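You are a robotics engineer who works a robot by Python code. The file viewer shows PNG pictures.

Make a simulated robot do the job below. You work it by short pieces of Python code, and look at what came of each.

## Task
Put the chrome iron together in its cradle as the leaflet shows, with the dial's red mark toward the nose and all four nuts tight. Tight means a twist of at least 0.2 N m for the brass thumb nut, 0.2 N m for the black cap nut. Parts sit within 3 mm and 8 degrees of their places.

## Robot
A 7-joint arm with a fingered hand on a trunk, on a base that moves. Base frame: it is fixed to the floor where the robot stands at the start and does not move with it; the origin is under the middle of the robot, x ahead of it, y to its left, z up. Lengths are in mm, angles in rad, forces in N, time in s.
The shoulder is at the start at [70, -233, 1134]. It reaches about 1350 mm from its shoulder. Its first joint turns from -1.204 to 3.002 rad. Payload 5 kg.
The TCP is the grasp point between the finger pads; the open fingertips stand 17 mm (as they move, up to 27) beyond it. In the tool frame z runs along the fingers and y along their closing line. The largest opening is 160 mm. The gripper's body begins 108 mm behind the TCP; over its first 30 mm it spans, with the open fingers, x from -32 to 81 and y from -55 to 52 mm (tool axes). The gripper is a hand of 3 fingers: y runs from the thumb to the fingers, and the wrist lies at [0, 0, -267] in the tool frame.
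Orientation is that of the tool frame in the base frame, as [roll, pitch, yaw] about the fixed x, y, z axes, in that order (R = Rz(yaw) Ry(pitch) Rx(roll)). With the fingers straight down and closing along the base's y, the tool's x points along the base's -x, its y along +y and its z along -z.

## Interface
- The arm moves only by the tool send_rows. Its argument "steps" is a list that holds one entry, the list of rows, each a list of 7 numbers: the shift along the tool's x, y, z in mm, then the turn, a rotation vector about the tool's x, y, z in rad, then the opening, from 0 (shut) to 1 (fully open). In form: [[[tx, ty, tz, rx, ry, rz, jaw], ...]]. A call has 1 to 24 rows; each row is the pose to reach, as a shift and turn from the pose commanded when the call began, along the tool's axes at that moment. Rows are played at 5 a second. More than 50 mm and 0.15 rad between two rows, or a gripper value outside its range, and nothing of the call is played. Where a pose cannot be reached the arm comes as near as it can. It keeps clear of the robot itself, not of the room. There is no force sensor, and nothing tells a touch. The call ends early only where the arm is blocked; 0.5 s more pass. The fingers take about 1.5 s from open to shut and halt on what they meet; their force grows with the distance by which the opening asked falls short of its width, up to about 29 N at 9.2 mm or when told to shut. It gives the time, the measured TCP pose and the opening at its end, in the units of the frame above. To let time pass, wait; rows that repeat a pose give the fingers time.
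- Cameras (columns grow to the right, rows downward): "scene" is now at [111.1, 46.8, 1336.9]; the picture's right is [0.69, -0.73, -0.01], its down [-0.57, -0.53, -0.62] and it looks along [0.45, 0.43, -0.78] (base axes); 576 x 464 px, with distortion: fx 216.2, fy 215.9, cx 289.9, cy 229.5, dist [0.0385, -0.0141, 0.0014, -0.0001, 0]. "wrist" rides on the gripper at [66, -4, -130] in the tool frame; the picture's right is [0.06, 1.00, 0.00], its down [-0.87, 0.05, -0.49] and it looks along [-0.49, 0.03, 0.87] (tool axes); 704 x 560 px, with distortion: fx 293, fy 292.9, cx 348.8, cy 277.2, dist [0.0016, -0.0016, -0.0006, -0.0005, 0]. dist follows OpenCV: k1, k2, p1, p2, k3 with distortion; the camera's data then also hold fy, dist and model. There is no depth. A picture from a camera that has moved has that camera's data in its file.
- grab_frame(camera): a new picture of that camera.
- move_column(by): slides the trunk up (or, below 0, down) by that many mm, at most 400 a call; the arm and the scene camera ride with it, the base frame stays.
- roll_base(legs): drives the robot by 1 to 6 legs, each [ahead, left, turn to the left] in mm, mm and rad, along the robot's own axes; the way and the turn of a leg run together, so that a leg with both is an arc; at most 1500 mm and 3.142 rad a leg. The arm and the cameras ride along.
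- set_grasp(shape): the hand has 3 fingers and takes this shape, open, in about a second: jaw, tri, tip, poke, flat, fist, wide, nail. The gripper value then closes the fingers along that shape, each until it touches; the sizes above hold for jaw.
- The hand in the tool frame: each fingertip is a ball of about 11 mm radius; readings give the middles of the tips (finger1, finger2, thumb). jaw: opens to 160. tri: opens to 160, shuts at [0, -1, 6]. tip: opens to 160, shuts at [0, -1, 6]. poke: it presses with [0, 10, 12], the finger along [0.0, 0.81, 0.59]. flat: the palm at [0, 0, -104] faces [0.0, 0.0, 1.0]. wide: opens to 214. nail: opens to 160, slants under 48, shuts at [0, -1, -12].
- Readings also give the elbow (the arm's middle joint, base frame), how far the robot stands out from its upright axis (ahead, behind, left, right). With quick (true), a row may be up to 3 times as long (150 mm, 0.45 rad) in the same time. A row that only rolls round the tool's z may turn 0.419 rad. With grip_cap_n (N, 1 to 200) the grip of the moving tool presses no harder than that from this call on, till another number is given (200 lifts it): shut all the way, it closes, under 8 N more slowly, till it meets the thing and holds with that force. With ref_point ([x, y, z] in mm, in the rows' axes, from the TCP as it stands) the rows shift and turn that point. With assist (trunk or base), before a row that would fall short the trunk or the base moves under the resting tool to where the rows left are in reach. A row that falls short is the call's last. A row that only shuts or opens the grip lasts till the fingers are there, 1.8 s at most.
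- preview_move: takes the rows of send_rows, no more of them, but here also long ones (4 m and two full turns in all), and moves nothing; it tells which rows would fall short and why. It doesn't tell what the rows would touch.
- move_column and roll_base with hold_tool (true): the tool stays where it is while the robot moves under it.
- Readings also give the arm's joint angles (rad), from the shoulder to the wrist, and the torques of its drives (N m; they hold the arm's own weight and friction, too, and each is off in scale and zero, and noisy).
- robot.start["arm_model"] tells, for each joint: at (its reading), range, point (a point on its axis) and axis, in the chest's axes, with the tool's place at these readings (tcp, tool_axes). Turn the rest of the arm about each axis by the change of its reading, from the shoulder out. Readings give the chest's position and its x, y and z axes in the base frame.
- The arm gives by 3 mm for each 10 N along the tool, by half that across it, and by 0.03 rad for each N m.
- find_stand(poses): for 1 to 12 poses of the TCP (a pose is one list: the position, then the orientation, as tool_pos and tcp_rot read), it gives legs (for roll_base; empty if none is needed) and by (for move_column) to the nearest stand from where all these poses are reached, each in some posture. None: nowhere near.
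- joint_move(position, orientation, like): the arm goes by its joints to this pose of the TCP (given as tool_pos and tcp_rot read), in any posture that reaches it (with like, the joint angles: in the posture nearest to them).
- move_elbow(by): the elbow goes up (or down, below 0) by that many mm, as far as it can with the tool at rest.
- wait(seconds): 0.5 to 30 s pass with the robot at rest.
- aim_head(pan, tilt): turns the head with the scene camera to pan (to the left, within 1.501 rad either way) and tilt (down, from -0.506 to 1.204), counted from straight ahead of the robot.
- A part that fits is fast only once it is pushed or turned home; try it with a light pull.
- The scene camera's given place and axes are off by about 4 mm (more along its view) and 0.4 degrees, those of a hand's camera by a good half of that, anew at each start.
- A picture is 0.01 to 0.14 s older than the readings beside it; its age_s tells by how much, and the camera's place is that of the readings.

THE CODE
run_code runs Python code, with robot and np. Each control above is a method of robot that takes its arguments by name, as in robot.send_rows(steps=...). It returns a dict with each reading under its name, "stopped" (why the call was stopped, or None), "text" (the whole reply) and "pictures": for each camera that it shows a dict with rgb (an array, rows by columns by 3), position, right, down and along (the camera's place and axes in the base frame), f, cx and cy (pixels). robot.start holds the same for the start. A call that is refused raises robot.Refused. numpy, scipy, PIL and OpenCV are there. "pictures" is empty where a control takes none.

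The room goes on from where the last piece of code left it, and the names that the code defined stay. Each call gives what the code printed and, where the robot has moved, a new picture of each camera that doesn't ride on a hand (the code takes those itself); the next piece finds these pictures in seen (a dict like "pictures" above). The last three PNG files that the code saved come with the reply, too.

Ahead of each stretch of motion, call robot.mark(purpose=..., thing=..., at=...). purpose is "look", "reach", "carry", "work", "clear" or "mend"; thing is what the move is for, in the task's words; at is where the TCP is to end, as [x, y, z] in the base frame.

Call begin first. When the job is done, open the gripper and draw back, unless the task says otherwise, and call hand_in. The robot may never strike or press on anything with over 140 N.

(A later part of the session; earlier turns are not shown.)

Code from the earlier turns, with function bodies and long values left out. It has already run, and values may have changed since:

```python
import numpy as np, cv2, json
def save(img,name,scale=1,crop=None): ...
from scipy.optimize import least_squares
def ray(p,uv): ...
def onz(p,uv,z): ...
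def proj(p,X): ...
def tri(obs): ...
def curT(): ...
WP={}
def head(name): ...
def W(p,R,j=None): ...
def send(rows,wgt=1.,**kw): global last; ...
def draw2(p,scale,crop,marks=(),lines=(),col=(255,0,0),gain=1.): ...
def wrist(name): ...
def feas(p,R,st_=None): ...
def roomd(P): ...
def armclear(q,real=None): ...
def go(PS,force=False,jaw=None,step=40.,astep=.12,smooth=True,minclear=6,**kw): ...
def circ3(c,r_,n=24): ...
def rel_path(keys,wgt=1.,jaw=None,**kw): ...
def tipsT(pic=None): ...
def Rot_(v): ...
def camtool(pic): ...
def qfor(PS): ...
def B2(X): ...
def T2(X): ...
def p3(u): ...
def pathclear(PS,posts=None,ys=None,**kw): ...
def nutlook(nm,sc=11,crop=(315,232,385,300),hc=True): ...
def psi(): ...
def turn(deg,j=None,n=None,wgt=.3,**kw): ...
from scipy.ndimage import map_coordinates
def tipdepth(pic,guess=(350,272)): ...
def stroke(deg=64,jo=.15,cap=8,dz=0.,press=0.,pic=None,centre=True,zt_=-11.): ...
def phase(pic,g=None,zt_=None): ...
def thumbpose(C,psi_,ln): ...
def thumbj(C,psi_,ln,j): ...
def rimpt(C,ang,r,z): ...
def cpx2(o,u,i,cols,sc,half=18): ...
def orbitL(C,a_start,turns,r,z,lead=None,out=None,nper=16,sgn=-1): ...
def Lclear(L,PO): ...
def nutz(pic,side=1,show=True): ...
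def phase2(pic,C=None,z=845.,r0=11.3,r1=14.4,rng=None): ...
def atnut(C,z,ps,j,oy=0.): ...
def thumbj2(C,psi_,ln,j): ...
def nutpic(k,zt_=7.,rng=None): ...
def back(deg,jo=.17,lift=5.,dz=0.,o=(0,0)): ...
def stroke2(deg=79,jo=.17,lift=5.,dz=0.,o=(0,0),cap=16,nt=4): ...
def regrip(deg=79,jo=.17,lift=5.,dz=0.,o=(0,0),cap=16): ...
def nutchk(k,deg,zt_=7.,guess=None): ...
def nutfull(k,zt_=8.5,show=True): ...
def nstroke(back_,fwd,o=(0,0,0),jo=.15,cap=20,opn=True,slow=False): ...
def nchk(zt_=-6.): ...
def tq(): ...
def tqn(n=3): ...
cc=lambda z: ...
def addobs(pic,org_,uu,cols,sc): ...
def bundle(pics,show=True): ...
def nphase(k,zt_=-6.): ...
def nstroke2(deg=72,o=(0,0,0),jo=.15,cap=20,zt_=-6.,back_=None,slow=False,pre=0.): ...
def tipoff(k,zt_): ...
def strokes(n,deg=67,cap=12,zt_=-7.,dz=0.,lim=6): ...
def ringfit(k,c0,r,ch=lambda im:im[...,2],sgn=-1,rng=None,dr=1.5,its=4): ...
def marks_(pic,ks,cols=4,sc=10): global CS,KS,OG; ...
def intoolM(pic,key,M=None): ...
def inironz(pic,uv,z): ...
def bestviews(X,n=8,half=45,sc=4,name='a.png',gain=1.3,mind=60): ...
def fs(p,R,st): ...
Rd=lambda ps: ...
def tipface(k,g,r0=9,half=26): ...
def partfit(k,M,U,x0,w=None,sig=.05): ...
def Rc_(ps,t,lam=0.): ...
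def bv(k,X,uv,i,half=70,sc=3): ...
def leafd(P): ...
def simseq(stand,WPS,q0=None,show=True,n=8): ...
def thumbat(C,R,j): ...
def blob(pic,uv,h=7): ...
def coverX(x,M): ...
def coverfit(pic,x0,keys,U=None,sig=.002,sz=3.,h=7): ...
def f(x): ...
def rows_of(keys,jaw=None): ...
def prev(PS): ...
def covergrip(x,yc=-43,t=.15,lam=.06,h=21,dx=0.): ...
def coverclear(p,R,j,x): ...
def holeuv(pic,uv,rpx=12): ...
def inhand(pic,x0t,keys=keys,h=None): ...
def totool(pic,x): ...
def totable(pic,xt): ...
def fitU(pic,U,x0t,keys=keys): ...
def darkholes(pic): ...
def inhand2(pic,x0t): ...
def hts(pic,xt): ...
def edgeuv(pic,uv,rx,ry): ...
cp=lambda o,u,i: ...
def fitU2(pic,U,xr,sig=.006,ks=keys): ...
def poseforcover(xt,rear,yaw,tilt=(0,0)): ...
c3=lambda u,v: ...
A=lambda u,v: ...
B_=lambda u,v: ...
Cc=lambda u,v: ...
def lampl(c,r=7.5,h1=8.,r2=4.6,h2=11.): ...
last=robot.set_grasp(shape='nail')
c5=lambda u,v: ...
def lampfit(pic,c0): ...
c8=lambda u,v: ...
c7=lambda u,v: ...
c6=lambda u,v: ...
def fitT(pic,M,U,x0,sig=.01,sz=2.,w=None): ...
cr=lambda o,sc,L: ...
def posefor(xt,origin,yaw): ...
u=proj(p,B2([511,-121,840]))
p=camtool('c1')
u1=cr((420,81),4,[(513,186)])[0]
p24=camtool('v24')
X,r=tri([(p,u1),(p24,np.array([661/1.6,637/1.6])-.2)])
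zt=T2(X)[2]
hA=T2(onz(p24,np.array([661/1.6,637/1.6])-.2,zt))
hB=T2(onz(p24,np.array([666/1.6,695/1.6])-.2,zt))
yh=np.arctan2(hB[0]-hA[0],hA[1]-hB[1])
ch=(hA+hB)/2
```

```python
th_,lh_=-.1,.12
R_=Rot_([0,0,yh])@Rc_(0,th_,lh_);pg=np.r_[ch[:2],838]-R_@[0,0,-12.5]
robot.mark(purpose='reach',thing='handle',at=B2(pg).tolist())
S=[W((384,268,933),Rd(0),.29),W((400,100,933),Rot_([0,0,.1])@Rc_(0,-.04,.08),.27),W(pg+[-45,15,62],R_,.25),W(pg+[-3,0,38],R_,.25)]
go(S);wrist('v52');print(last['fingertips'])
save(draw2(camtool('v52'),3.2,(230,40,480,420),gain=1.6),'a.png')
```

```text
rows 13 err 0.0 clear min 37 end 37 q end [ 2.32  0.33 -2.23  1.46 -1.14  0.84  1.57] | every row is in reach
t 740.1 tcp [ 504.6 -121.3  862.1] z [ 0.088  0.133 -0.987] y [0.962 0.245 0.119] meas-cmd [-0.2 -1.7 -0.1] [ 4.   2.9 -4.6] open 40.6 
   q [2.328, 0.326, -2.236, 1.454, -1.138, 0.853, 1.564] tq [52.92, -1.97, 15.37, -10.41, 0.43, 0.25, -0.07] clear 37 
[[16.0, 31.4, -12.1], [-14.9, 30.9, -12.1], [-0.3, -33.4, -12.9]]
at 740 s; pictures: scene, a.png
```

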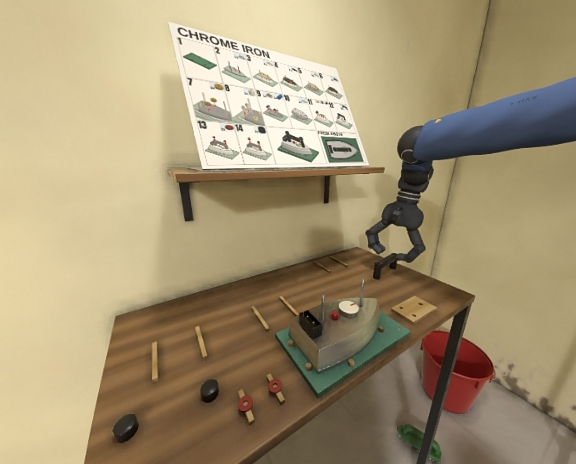

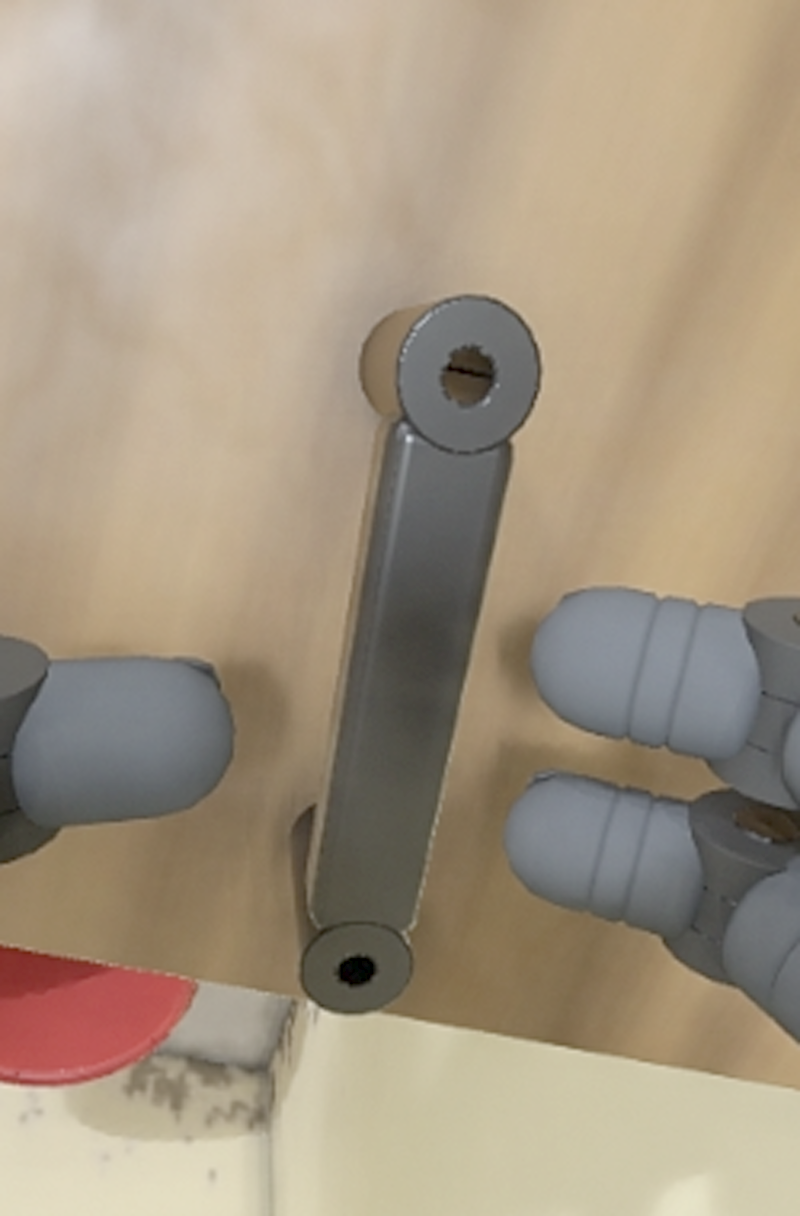

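```python
def circT(pic,X0,r,dr=.8,rng=None,mode='abs',R=np.eye(3),its=3):
    """fit a circle (plane axes R) round table point X0 to the strongest edge"""
    p=camtool(pic);im=WP[pic]['rgb'].astype(float);c=np.array(X0,float);T=np.radians(np.arange(0,360,5.) if rng is None else rng)
    for it in range(its):
        rr=np.arange(r-dr*(2 if it==0 else 1),r+dr*(2 if it==0 else 1),.04);Q=np.stack([np.cos(T)[:,None]*rr,np.sin(T)[:,None]*rr,0*T[:,None]*rr],-1)@R.T+c
        uv=proj(p,B2(Q.reshape(-1,3))).reshape(len(T),len(rr),2);V=np.stack([map_coordinates(im[...,k],[uv[...,1],uv[...,0]],order=3) for k in range(3)],-1)
        g=np.linalg.norm(np.gradient(V,axis=1),axis=2) if mode=='abs' else (V.mean(2).max(1,keepdims=True)-V.mean(2) if mode=='dark' else np.clip(np.gradient(V@np.array(mode,float),axis=1),0,None))
        w=np.clip(g-g.max(1,keepdims=True)*.7,0,None)+1e-9;rad=(w*rr).sum(1)/w.sum(1);A=np.c_[np.ones(len(T)),np.cos(T),np.sin(T)];wt=np.ones(len(T))
        for _ in range(6): co=np.linalg.lstsq(A*wt[:,None],rad*wt,rcond=None)[0];e=rad-A@co;wt=1/np.sqrt(1+(e/.12)**2)
        c=c+R@[co[1],co[2],0];r=co[0] if it else r
    return c,round(r,2),round(float(np.median(abs(e))),2)
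pc=camtool('v52');u=cr((230,40),3.2,[(468.5,374),(356.5,968)])
for z in (850,853):
    A_=circT('v52',T2(onz(pc,u[0],z)),10.6,mode='dark');B_=circT('v52',T2(onz(pc,u[1],z)),10.6,mode='dark');print(A_,B_,np.linalg.norm(A_[0]-B_[0]))
print('bore',circT('v52',A_[0],3.9,dr=.5),circT('v52',B_[0],3.9,dr=.5))
save(np.hstack([draw2(pc,10,(335,125,405,195),lines=[B2(circ3(A_[0],A_[1])),B2(circ3(A_[0]*[1,1,0]+[0,0,801.5],A_[1]))],gain=1.6),draw2(pc,10,(305,290,375,360),lines=[B2(circ3(B_[0],B_[1])),B2(circ3(B_[0]*[1,1,0]+[0,0,801.5],B_[1]))],gain=1.6)]),'a.png')
```

```text
(array([504.468, -71.432, 850.   ]), np.float64(10.78), 0.07) (array([ 520.216, -177.564,  850.   ]), np.float64(10.53), 0.14) 107.29402830428934
(array([503.828, -71.541, 853.   ]), np.float64(10.56), 0.07) (array([ 519.253, -175.535,  853.   ]), np.float64(10.32), 0.15) 105.13155937597078
bore (array([503.752, -71.42 , 853.   ]), np.float64(4.16), 0.14) (array([ 519.577, -176.26 ,  853.   ]), np.float64(3.65), 0.09)
at 740 s; pictures: a.png
```

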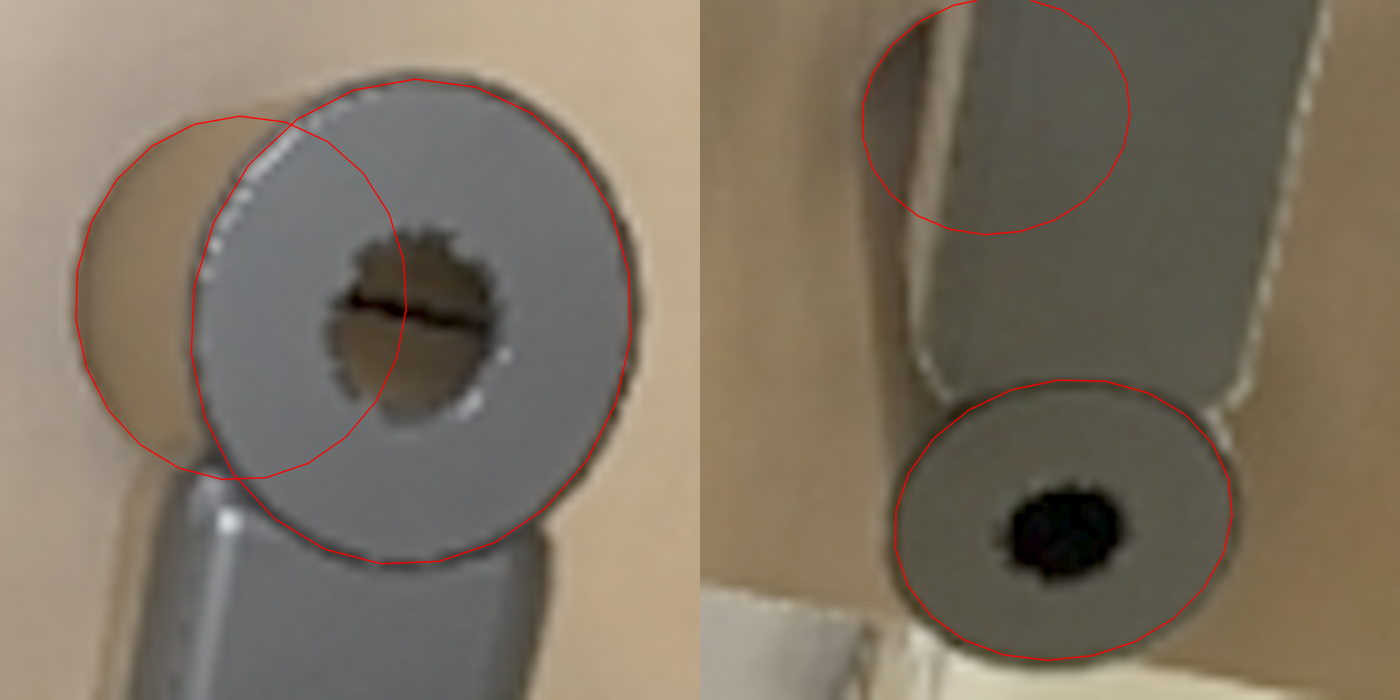

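```python
hA=np.array([503.8,-71.5,853]);hB=np.array([519.55,-176.2,853]);yh=np.arctan2(hB[0]-hA[0],hA[1]-hB[1]);ch=(hA+hB)/2
R_=Rot_([0,0,yh])@Rc_(0,th_,lh_);pg=np.r_[ch[:2],840]-R_@[0,.4,-12.5];print(yh,pg)
S=[W(pg+[-1,0,24],R_,.23),W(pg,R_,.22)]
if go(S,step=14):
    wrist('v53');print(tipsT().round(1))
    send([[0,0,0,0,0,0,.04]]*5,grip_cap_n=12);print(last['fingertips'],last['opening']);wrist('v54')
    robot.mark(purpose='carry',thing='handle',at=B2([383,201,885]).tolist())
    rel_path([((0,0,2),),((-1,0,8),),((-3,0,16),)]);wrist('v55');print(last['fingertips'])
    save(np.hstack([draw2(camtool(k),3.4,(280,120,420,440),gain=1.6) for k in('v53','v54','v55')]),'a.png')
```

```text
0.1493102628211724 [ 512.569 -122.454  827.604]
rows 4 err 0.0 clear min 25 end 25 q end [ 2.28  0.35 -2.2   1.48 -1.12  0.77  1.7 ] | every row is in reach
t 741.3 tcp [ 512.7 -118.7  827.7] z [ 0.102  0.113 -0.988] y [0.98  0.158 0.12 ] meas-cmd [-0.1  1.9 -0. ] [-0.3  2.1  5.1] open 35.0 
   q [2.283, 0.346, -2.206, 1.489, -1.112, 0.77, 1.696] tq [53.41, -1.34, 16.41, -8.88, 0.5, -0.06, 0.0] clear 24 
[[ 536.3 -100.5  843.2]
 [ 541.9 -130.6  839.9]
 [ 481.5 -124.7  836.8]]
[[15.0, 17.0, -11.9], [-14.8, 16.1, -12.2], [-0.3, -21.0, -13.2]] 15.1
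t 744.1 tcp [ 509.4 -120.   842. ] z [ 0.104  0.114 -0.988] y [0.981 0.15  0.121] meas-cmd [-0.3  0.6 -1.6] [ 0.5  1.  -2.8] open 15.1 
   q [2.299, 0.346, -2.203, 1.48, -1.131, 0.787, 1.689] tq [54.16, -1.0, 15.81, -10.75, 0.27, 0.24, -0.12] clear 29 
[[15.0, 17.0, -11.9], [-14.8, 16.1, -12.2], [-0.3, -21.0, -13.2]]
at 744 s; pictures: scene, a.png
```

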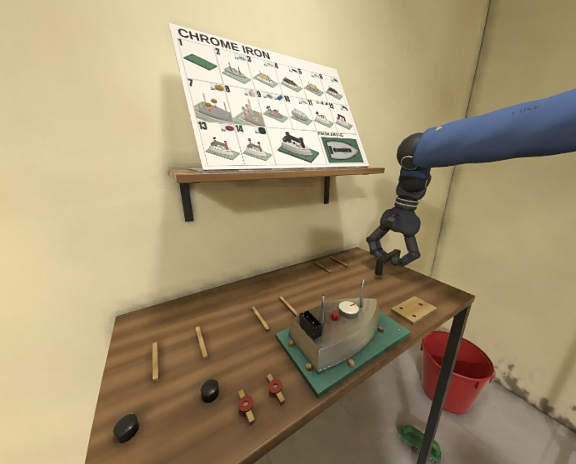

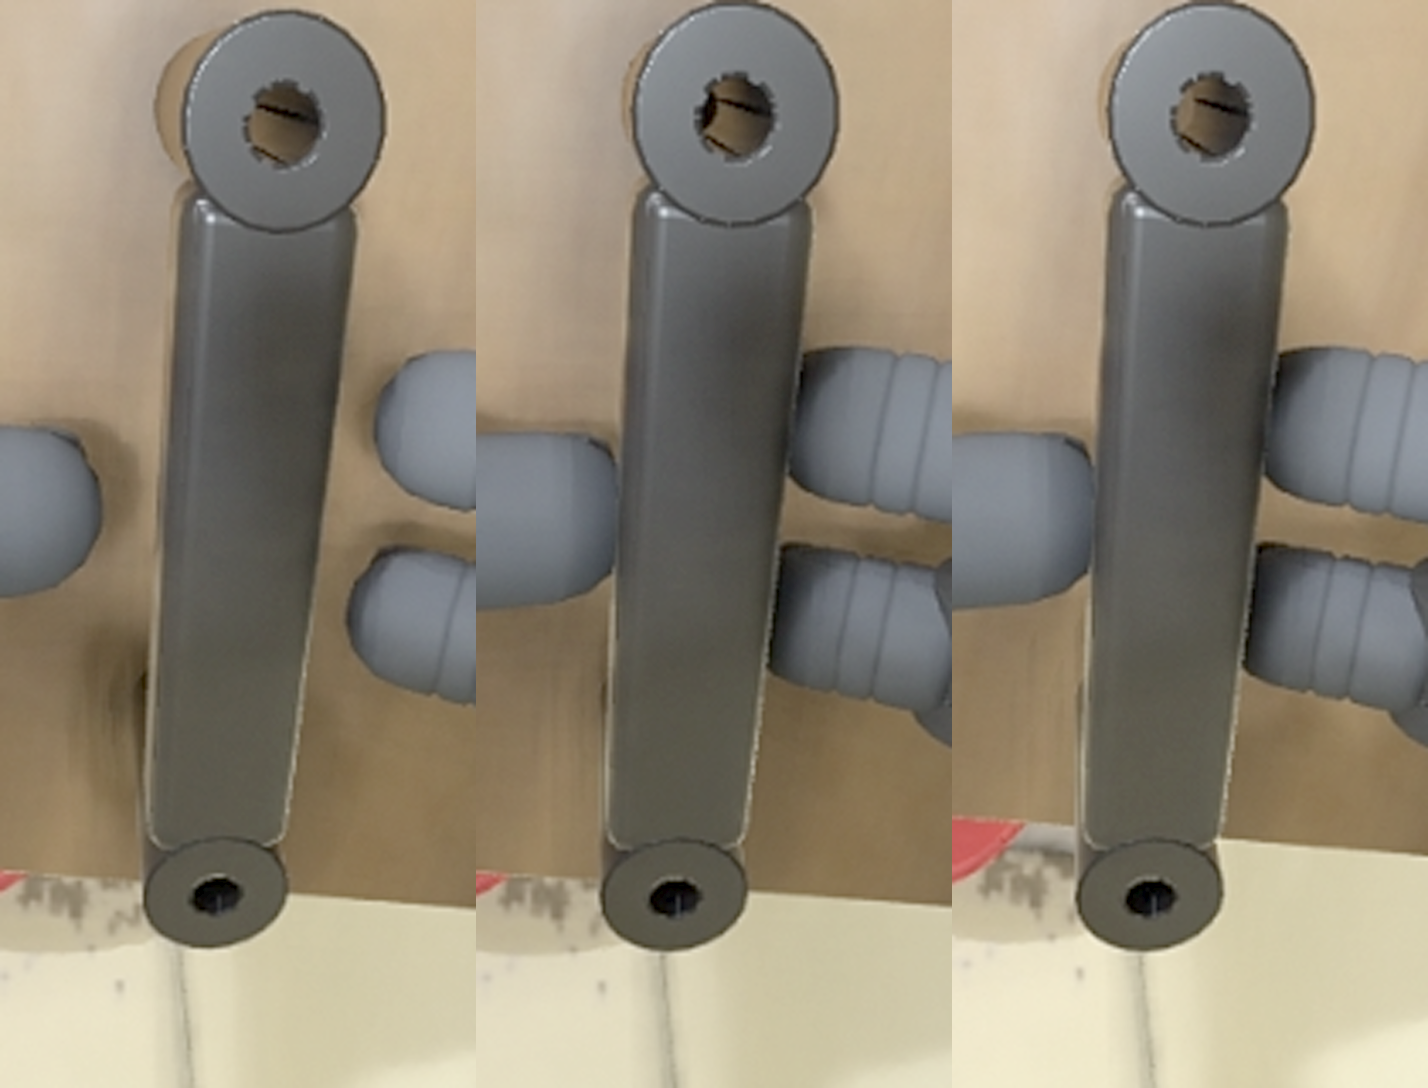

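```python
def hdl_top(pic,x):
    R=Rot_(x[3:]);A_=circT(pic,coverX(x,[0,0,0]),10.6,mode='dark',R=R,dr=.5,its=4);B_=circT(pic,coverX(x,[0,-106,0]),10.6,mode='dark',R=R,dr=.5,rng=np.arange(-20,200,5.),its=4);return A_,B_
pc=camtool('v53');u=cr((280,120),3.4,[(283,121),(215,893)])
a_,b_=T2(onz(pc,u[0],852.8)),T2(onz(pc,u[1],852.8));x53=np.r_[a_,0,0,np.arctan2(b_[0]-a_[0],a_[1]-b_[1])]
A_,B_=hdl_top('v53',x53);print(A_,B_,np.linalg.norm(A_[0]-B_[0]))
save(np.vstack([np.hstack([draw2(camtool(k),9,(315,115,400,200),gain=1.8,lines=[B2(circ3(A_[0],A_[1])),B2(circ3(A_[0]-[0,0,51.5],A_[1]))] if k=='v53' else []) for k in('v53','v55')]),np.hstack([draw2(camtool(k),9,(300,305,385,405),gain=1.8,lines=[B2(circ3(B_[0],B_[1])),B2(circ3(B_[0]-[0,0,51.5],A_[1]))] if k=='v53' else []) for k in('v53','v55')])]),'a.png')
```

```text
(array([504.254, -70.137, 852.8  ]), np.float64(10.58), 0.04) (array([ 519.935, -174.176,  852.8  ]), np.float64(10.37), 0.08) 105.2138290182204
at 744 s; pictures: a.png
```

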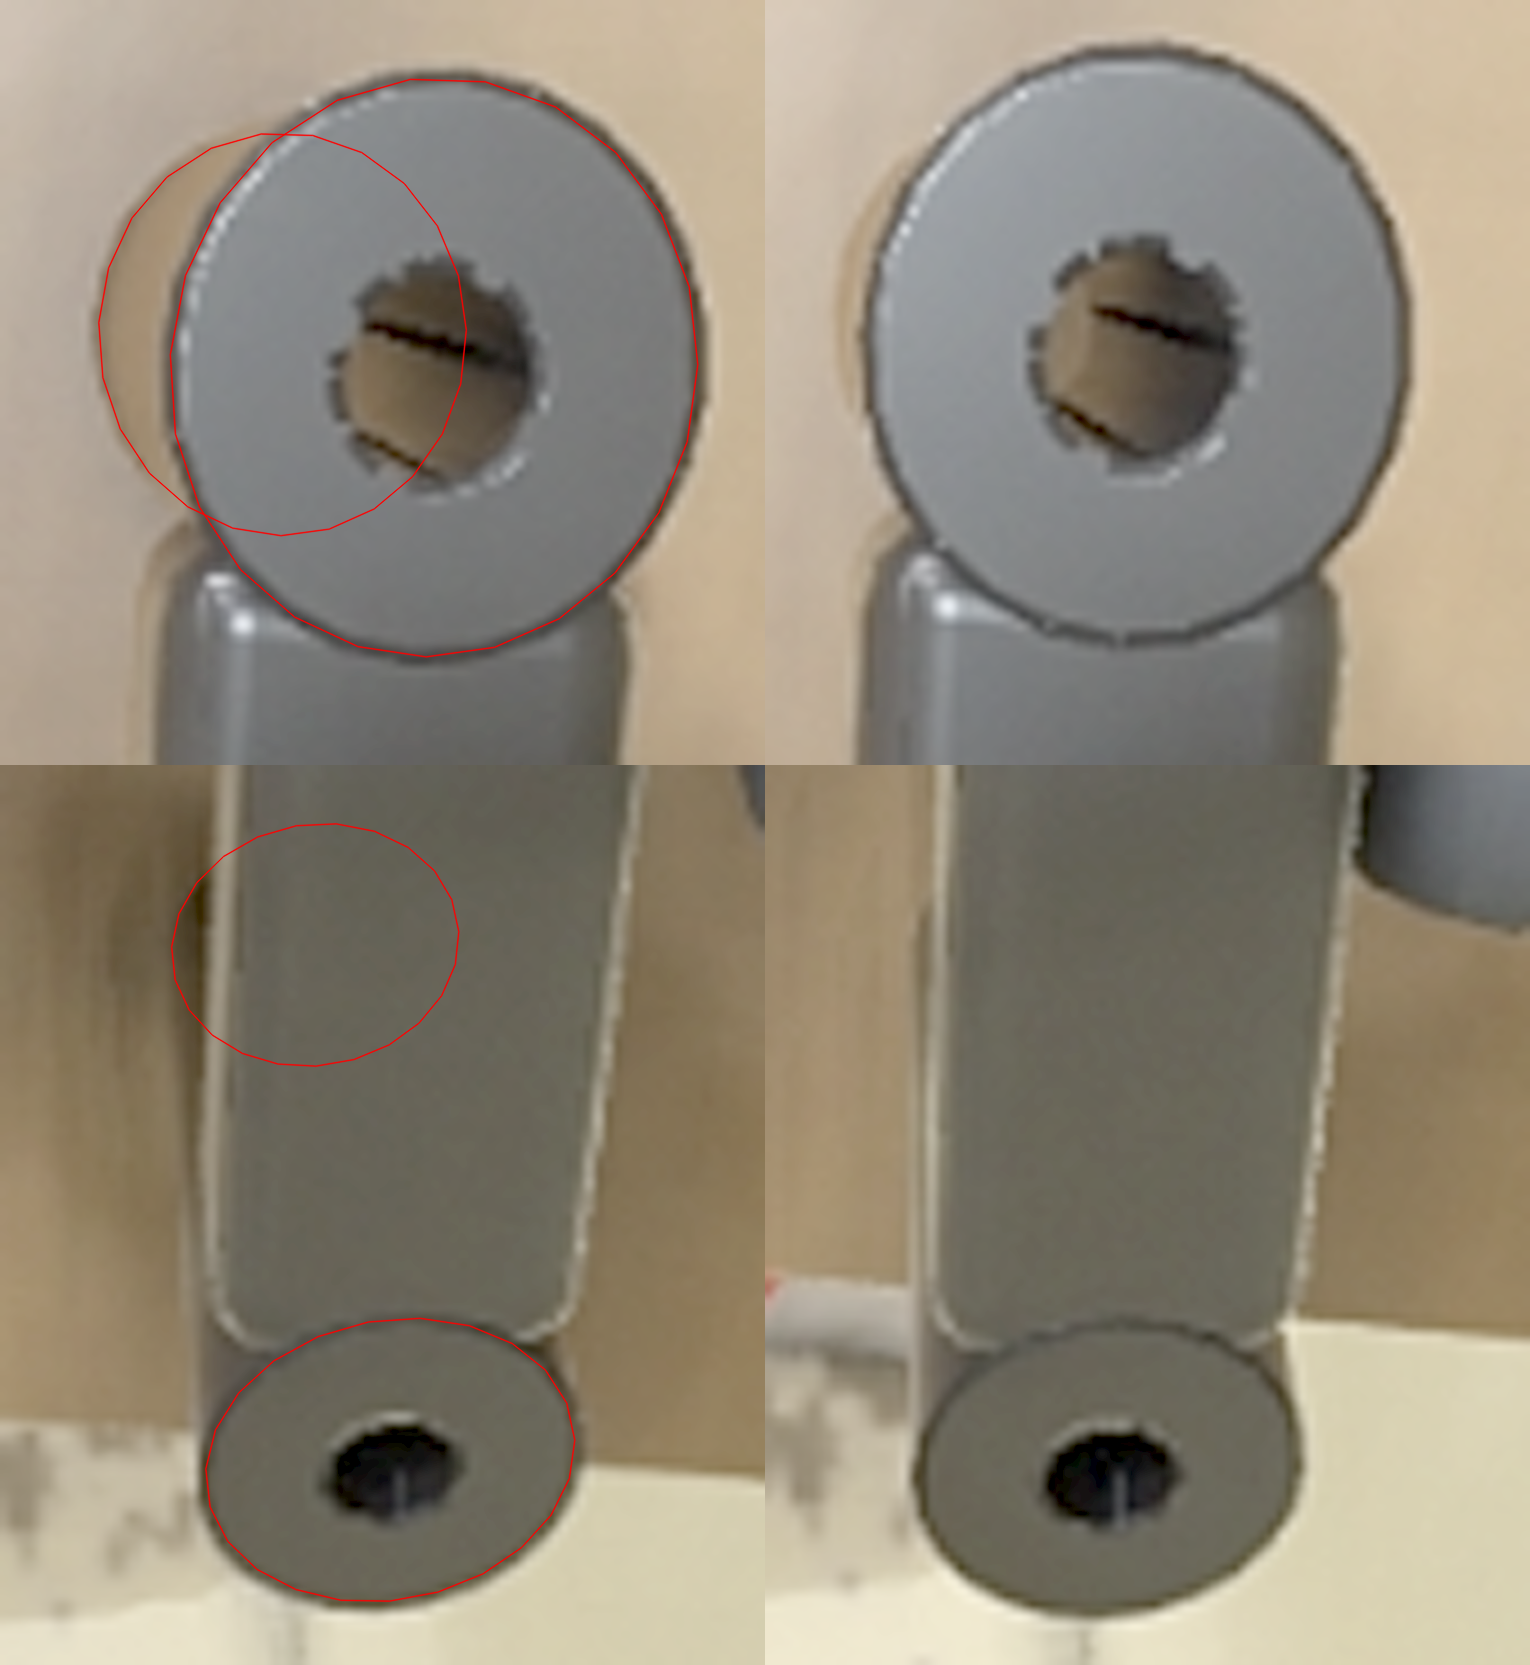

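```python
TT=np.radians(np.arange(0,360,2.));CIR=np.c_[np.cos(TT),np.sin(TT),0*TT]
def hfeat(pic,x):
    p=camtool(pic);o=[]
    for c,r,n_ in(([0,0,0],10.7,4),([0,-106,0],10.7,4),([0,0,-51],10.7,1),([0,-106,-51],10.7,1)):
        uv=proj(p,B2(coverX(x,np.array(c)+r*CIR)));o+=[uv[:,0].min(),uv[:,0].max(),uv[:,1].min(),uv[:,1].max()][:n_]
    return np.array(o)
def hobs(v): v=np.array(v,float);return np.r_[315,315,115,115,300,300,305,305,315,300]+(v+.5)/9-.5
o53=hobs([170,702,74,660,201,580,551,842,98,172]);o55=hobs([103,641,47,642,151,537,555,848,70,152])
o=least_squares(lambda v:hfeat('v53',np.r_[v[:3],0,0,v[3]])-o53,np.r_[x53[:3],x53[5]]);x53=np.r_[o.x[:3],0,0,o.x[3]];bias=o.fun;print(x53.round(3),bias.round(2))
x0_=totable('v55',totool('v53',x53))
o=least_squares(lambda x:np.r_[(hfeat('v55',x)-o55-bias)/.2,(x[3]-x0_[3])/.02],x0_);x55=o.x;print(x0_.round(3),x55.round(3),(o.fun*.2).round(2))
xHt=totool('v55',x55);print(Rot_(x55[3:])[:,2],Rot_(x55[3:])[:,1])
def posefor(xt,origin,yaw): R=Rot_([0,0,yaw])@Rot_(xt[3:]).T;return np.array(origin)-R@xt[:3],R
pH,RH=posefor(xHt,[383.8,254.5,859+51],-.010);print(pH,RH[:,2],RH[:,1])
```

```text
[504.451 -70.118 852.187   0.      0.      0.149] [ 0.   -0.1   0.14 -0.24  0.04  0.01  0.06  0.05  0.14 -0.06]
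[501.539 -71.395 866.536   0.001  -0.001   0.141] [498.744 -71.15  866.987  -0.002  -0.024   0.141] [-0.17  0.11  0.06 -0.05  0.14 -0.05 -0.1   0.08  0.09 -0.13 -0.03]
[-0.024 -0.     1.   ] [-0.141  0.99  -0.003]
[386.374 204.647 884.771] [ 0.097  0.1   -0.99 ] [ 0.995 -0.     0.097]
at 744 s; pictures: none, as the robot has not moved
```

```python
S=[W((478,-103,885),Rot_([0,0,.12])@RH),W((425,0,943),Rot_([0,0,.05])@RH),W(pH+[23,-85,73],RH),W(pH+[22,0,72],RH)]
go(S,step=38);wrist('v56');print(last['fingertips'])
pc=camtool('v56');st_=np.array([[384.1,254.6,922.5],[383.2,148.6,922.5]]);x56=totable('v56',xHt)
ims=[]
for X in st_:
    u=np.round(proj(pc,B2(X))).astype(int);print(u-30);ims.append(draw2(pc,8,(u[0]-30,u[1]-30,u[0]+60,u[1]+45),lines=[B2(circ3(X,2.0))]+[B2(coverX(x56,np.array(c)+10.7*CIR[::4])) for c in([0,0,0],[0,-106,0],[0,0,-51],[0,-106,-51])],gain=1.4))
save(np.hstack(ims),'a.png');save(draw2(pc,3,(220,60,460,420),gain=1.4),'b.png')
```

```text
rows 12 err 0.0 clear min 37 end 74 q end [ 2.49  0.4  -1.77  2.01 -1.16  0.83  2.48] | every row is in reach
t 746.8 tcp [409.4 203.9 956.5] z [ 0.096  0.091 -0.991] y [0.995 0.001 0.096] meas-cmd [ 0.6 -0.2 -1.7] [-7.9  1.7 -1.8] open 14.8 
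   q [2.494, 0.398, -1.772, 2.012, -1.152, 0.822, 2.482] tq [36.3, 2.13, 13.5, -11.78, 0.4, -0.1, -0.15] clear 73 
[[15.0, 17.0, -11.9], [-14.8, 16.1, -12.2], [-0.4, -22.2, -13.2]]
[270 116]
[269 287]
at 747 s; pictures: scene, a.png, b.png
```

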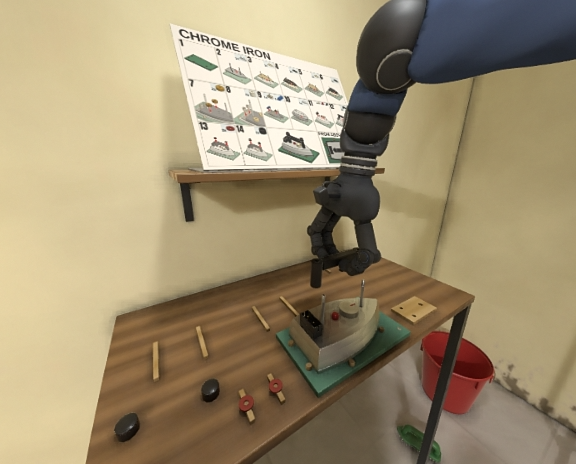

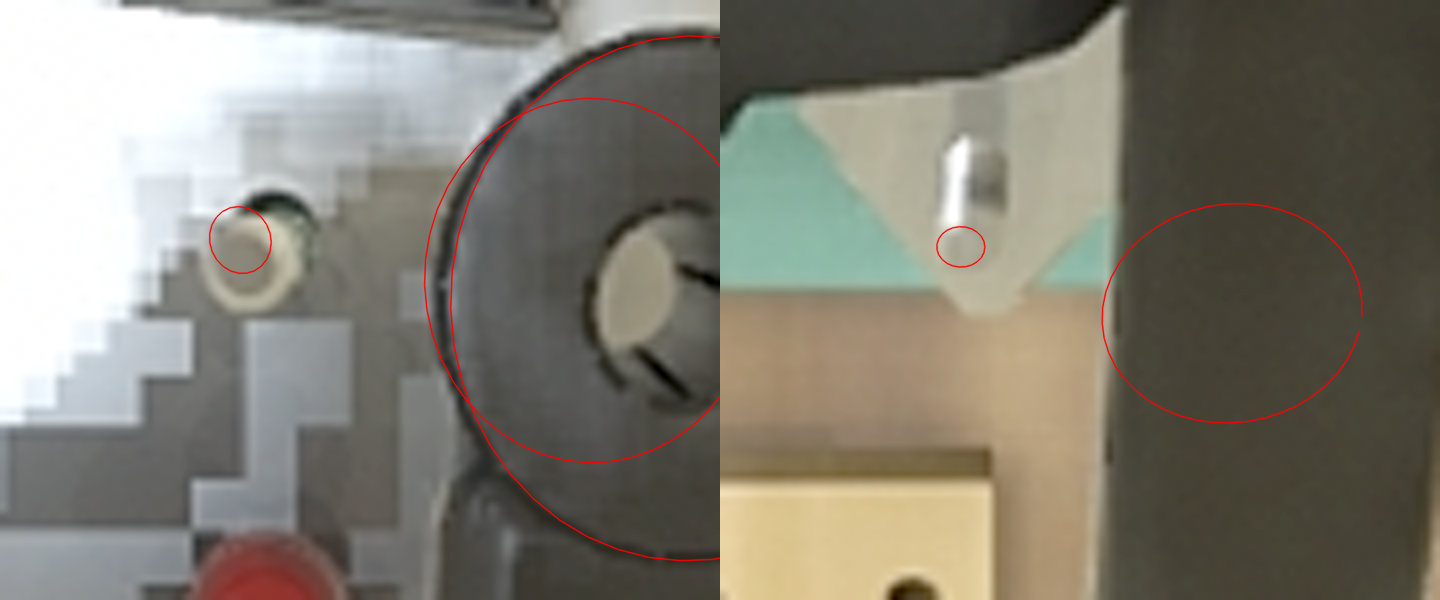

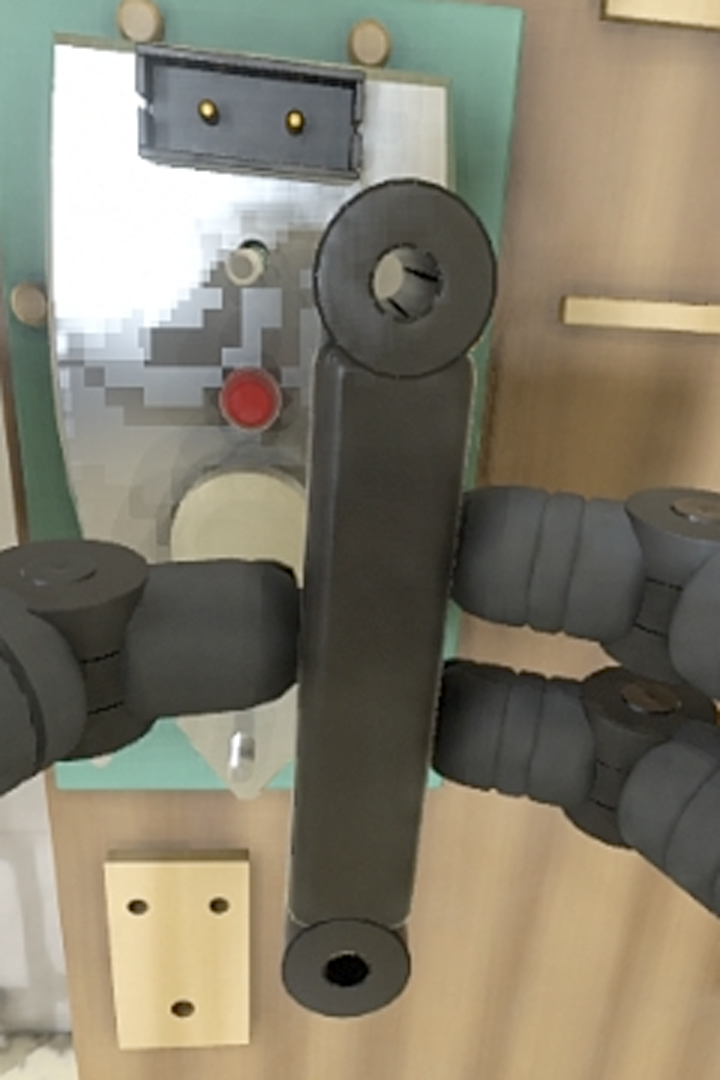

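```python
wrist('v57');pc=camtool('v57');print(np.abs(WP['v57']['rgb'].astype(float)-WP['v56']['rgb'])[110:190,320:390].mean())
save(np.hstack([draw2(pc,11,(318,115,393,190),gain=1.8),draw2(pc,11,(300,335,370,410),gain=1.8)]),'a.png')
save(np.hstack([draw2(pc,20,(288,132,318,162),gain=.8),draw2(pc,20,(285,298,315,328),gain=.7)]),'b.png')
```

```text
1.7192857142857143
at 747 s; pictures: a.png, b.png
```

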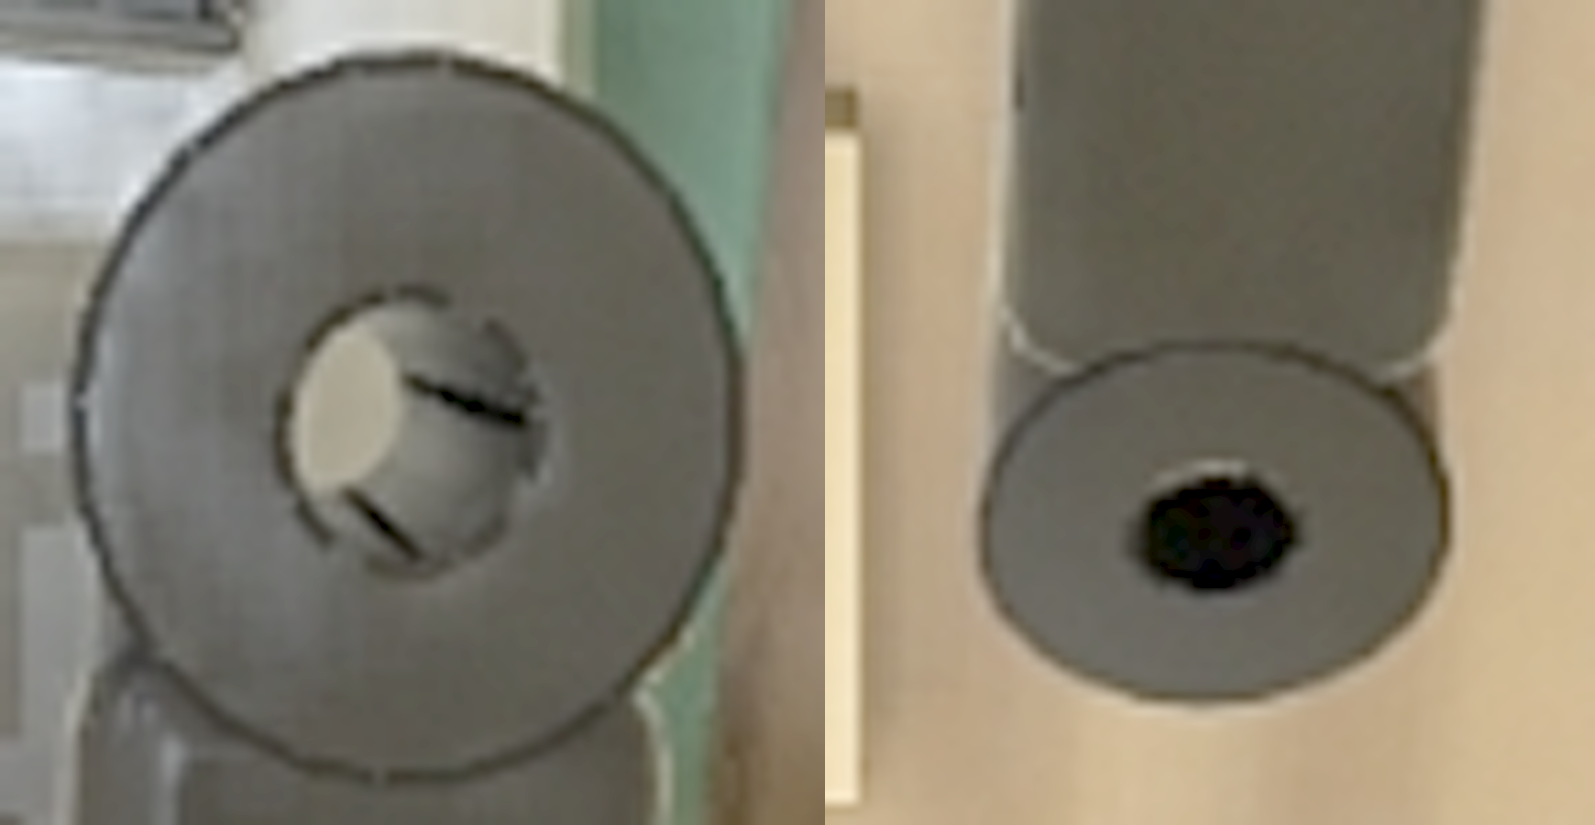

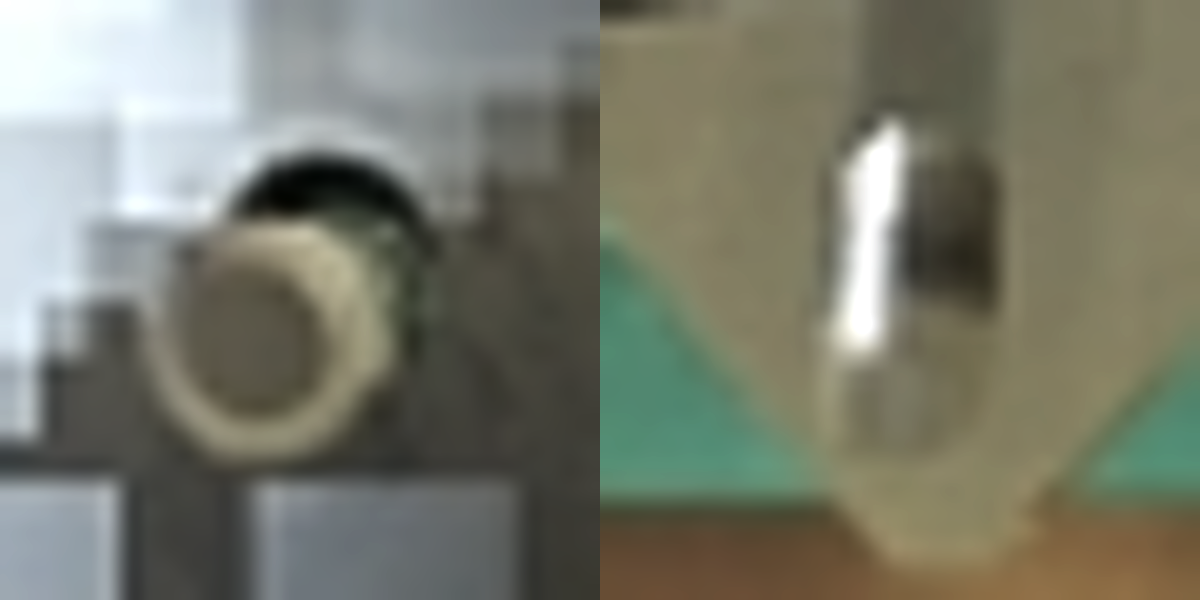

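```python
def hfit(pic,top,bp,x0,rb=3.95):
    p=camtool(pic)
    def f(x):
        R=Rot_(x[3:]);o=(T2(p['position'])-x[:3])@R;D=np.array([T2(np.array(ray(p,u)).reshape(3)) for u in bp])@R;Q=o+D*((-51-o[2])/D[:,2])[:,None]
        return np.r_[(hfeat(pic,x)[:8]-top-bias[:8])/.2,(np.hypot(Q[:,0],Q[:,1])-rb)/.15,(x[3]-x0[3])/.015]
    o=least_squares(f,x0);print(o.x.round(3),o.fun.round(1));return o.x
top=np.r_[318,318,115,115,300,300,335,335]+(np.array([82,737,57,779,160,622,342,700])+.5)/11-.5
x57=hfit('v57',top,cr((318,115),11,[(345,326),(385,345),(404,400),(385,460),(340,493)]),x56);xHt=totool('v57',x57);print(Rot_(x57[3:])[:,2])
us=[cr((288,132),20,[(250,342)])[0],cr((285,298),20,[(300,405)])[0]]
for z in (920,922): P_=np.array([T2(onz(pc,u,z)) for u in us]);print(P_.round(2).tolist(),np.linalg.norm(P_[0]-P_[1]))
```

```text
[406.425 254.033 980.583  -0.012  -0.037  -0.019] [-1.1  1.1  0.1  0.2 -1.9  1.9 -1.1  0.2 -1.5  1.2  0.6 -0.6 -0.9 -0.2]
[-0.037  0.012  0.999]
[[384.22, 253.07, 920.0], [383.68, 146.69, 920.0]] 106.38273125156775
[[384.32, 253.11, 922.0], [383.78, 147.96, 922.0]] 105.15348973574274
at 747 s; pictures: none, as the robot has not moved
```

```python
P_=np.array([T2(onz(pc,u,920.6)) for u in us]);ys=np.arctan2(P_[1,0]-P_[0,0],P_[0,1]-P_[1,1])
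pA,RA=posefor(xHt,P_[0]+[0,0,51+3.5],ys);print(pA,T2(curT()[0]))
go([W(pA+[4,0,4],RA),W(pA,RA)],step=12,astep=.03);wrist('v58');print(last['fingertips'])
pc=camtool('v58');x58=totable('v58',xHt)
save(np.hstack([draw2(pc,11,(318,115,393,190),gain=1.8,lines=[B2(circ3(P_[0],1.9))]+[B2(coverX(x58,np.array(c)+r*CIR[::4])) for c,r in(([0,0,0],10.7),([0,0,-51],3.95))]),draw2(pc,11,(300,335,370,410),gain=1.8,lines=[B2(coverX(x58,np.array([0,-106,0])+10.7*CIR[::4]))])]),'a.png')
```

```text
[386.957 203.293 950.319] [409.354 203.915 956.5  ]
rows 4 err 0.0 clear min 76 end 91 q end [ 2.5   0.42 -1.78  2.04 -1.16  0.85  2.47] | every row is in reach
t 748.1 tcp [385.7 203.7 951. ] z [ 0.061  0.113 -0.992] y [0.998 0.016 0.063] meas-cmd [-0.6  0.2 -1. ] [ 0.7 -1.9  0.6] open 14.8 
   q [2.489, 0.421, -1.77, 2.039, -1.166, 0.855, 2.463] tq [37.12, -0.91, 14.8, -11.69, 0.23, 0.15, -0.18] clear 92 
[[15.0, 17.0, -11.9], [-14.8, 16.1, -12.2], [-0.4, -22.2, -13.2]]
at 748 s; pictures: scene, a.png
```

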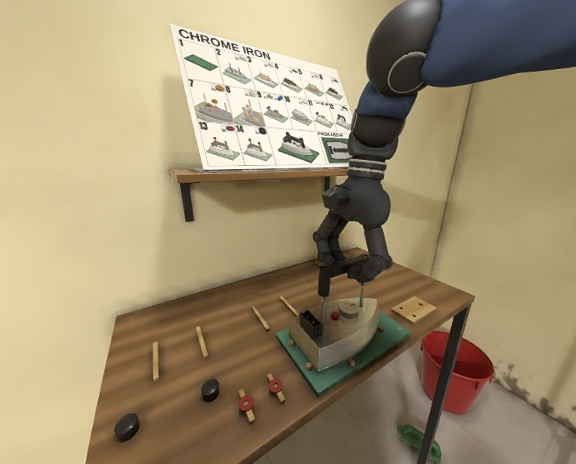

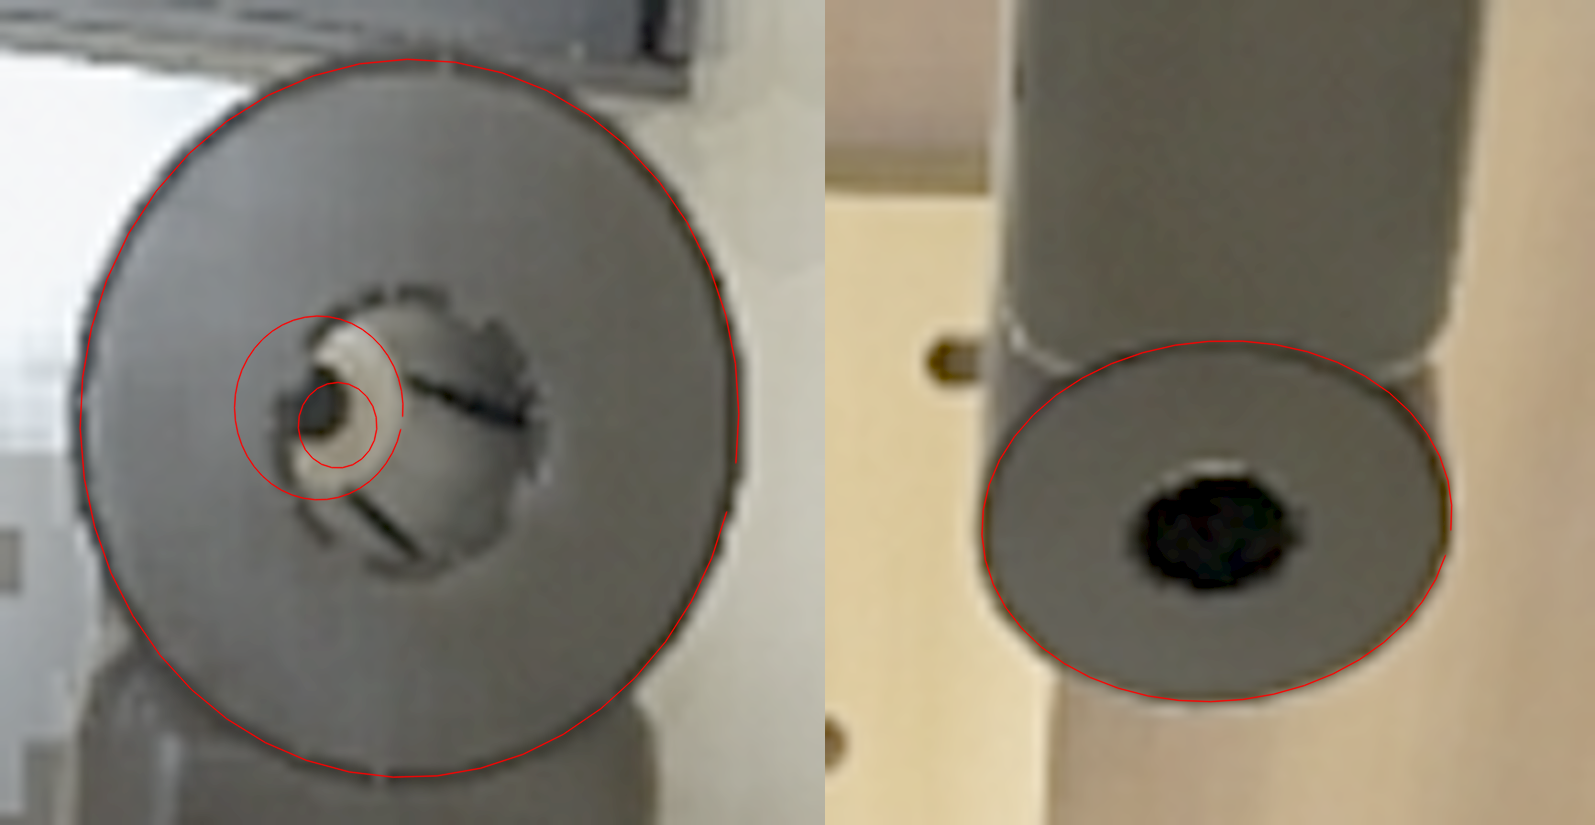

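```python
rel_path([((0,0,-2.5),),((0,0,-6),),((0,0,-10),),((0,0,-15),)])
wrist('v59');head('h55');print(last['fingertips'])
pc=camtool('v59');x59=totable('v59',xHt)
save(np.hstack([draw2(pc,9,(318,115,393,190),gain=1.8,lines=[B2(coverX(x59,np.array(c)+r*CIR[::4])) for c,r in(([0,0,0],10.7),)]),draw2(pc,9,(300,335,370,410),gain=1.8,lines=[B2(coverX(x59,np.array([0,-106,0])+10.7*CIR[::4]))])]),'a.png');save(draw2(WP['h55'],9,(285,240,395,345),gain=1.5),'b.png')
```

```text
t 749.3 tcp [388.4 202.2 937.6] z [ 0.058  0.112 -0.992] y [0.998 0.018 0.06 ] meas-cmd [ 1.9 -1.3  0.4] [-0.6  0.9  3.1] open 14.8 
   q [2.477, 0.424, -1.778, 2.059, -1.143, 0.833, 2.482] tq [37.29, -0.29, 14.42, -12.07, 0.29, -0.08, -0.17] clear 94 
[[15.0, 17.0, -11.9], [-14.8, 16.1, -12.2], [-0.4, -22.2, -13.2]]
at 749 s; pictures: scene, a.png, b.png
```

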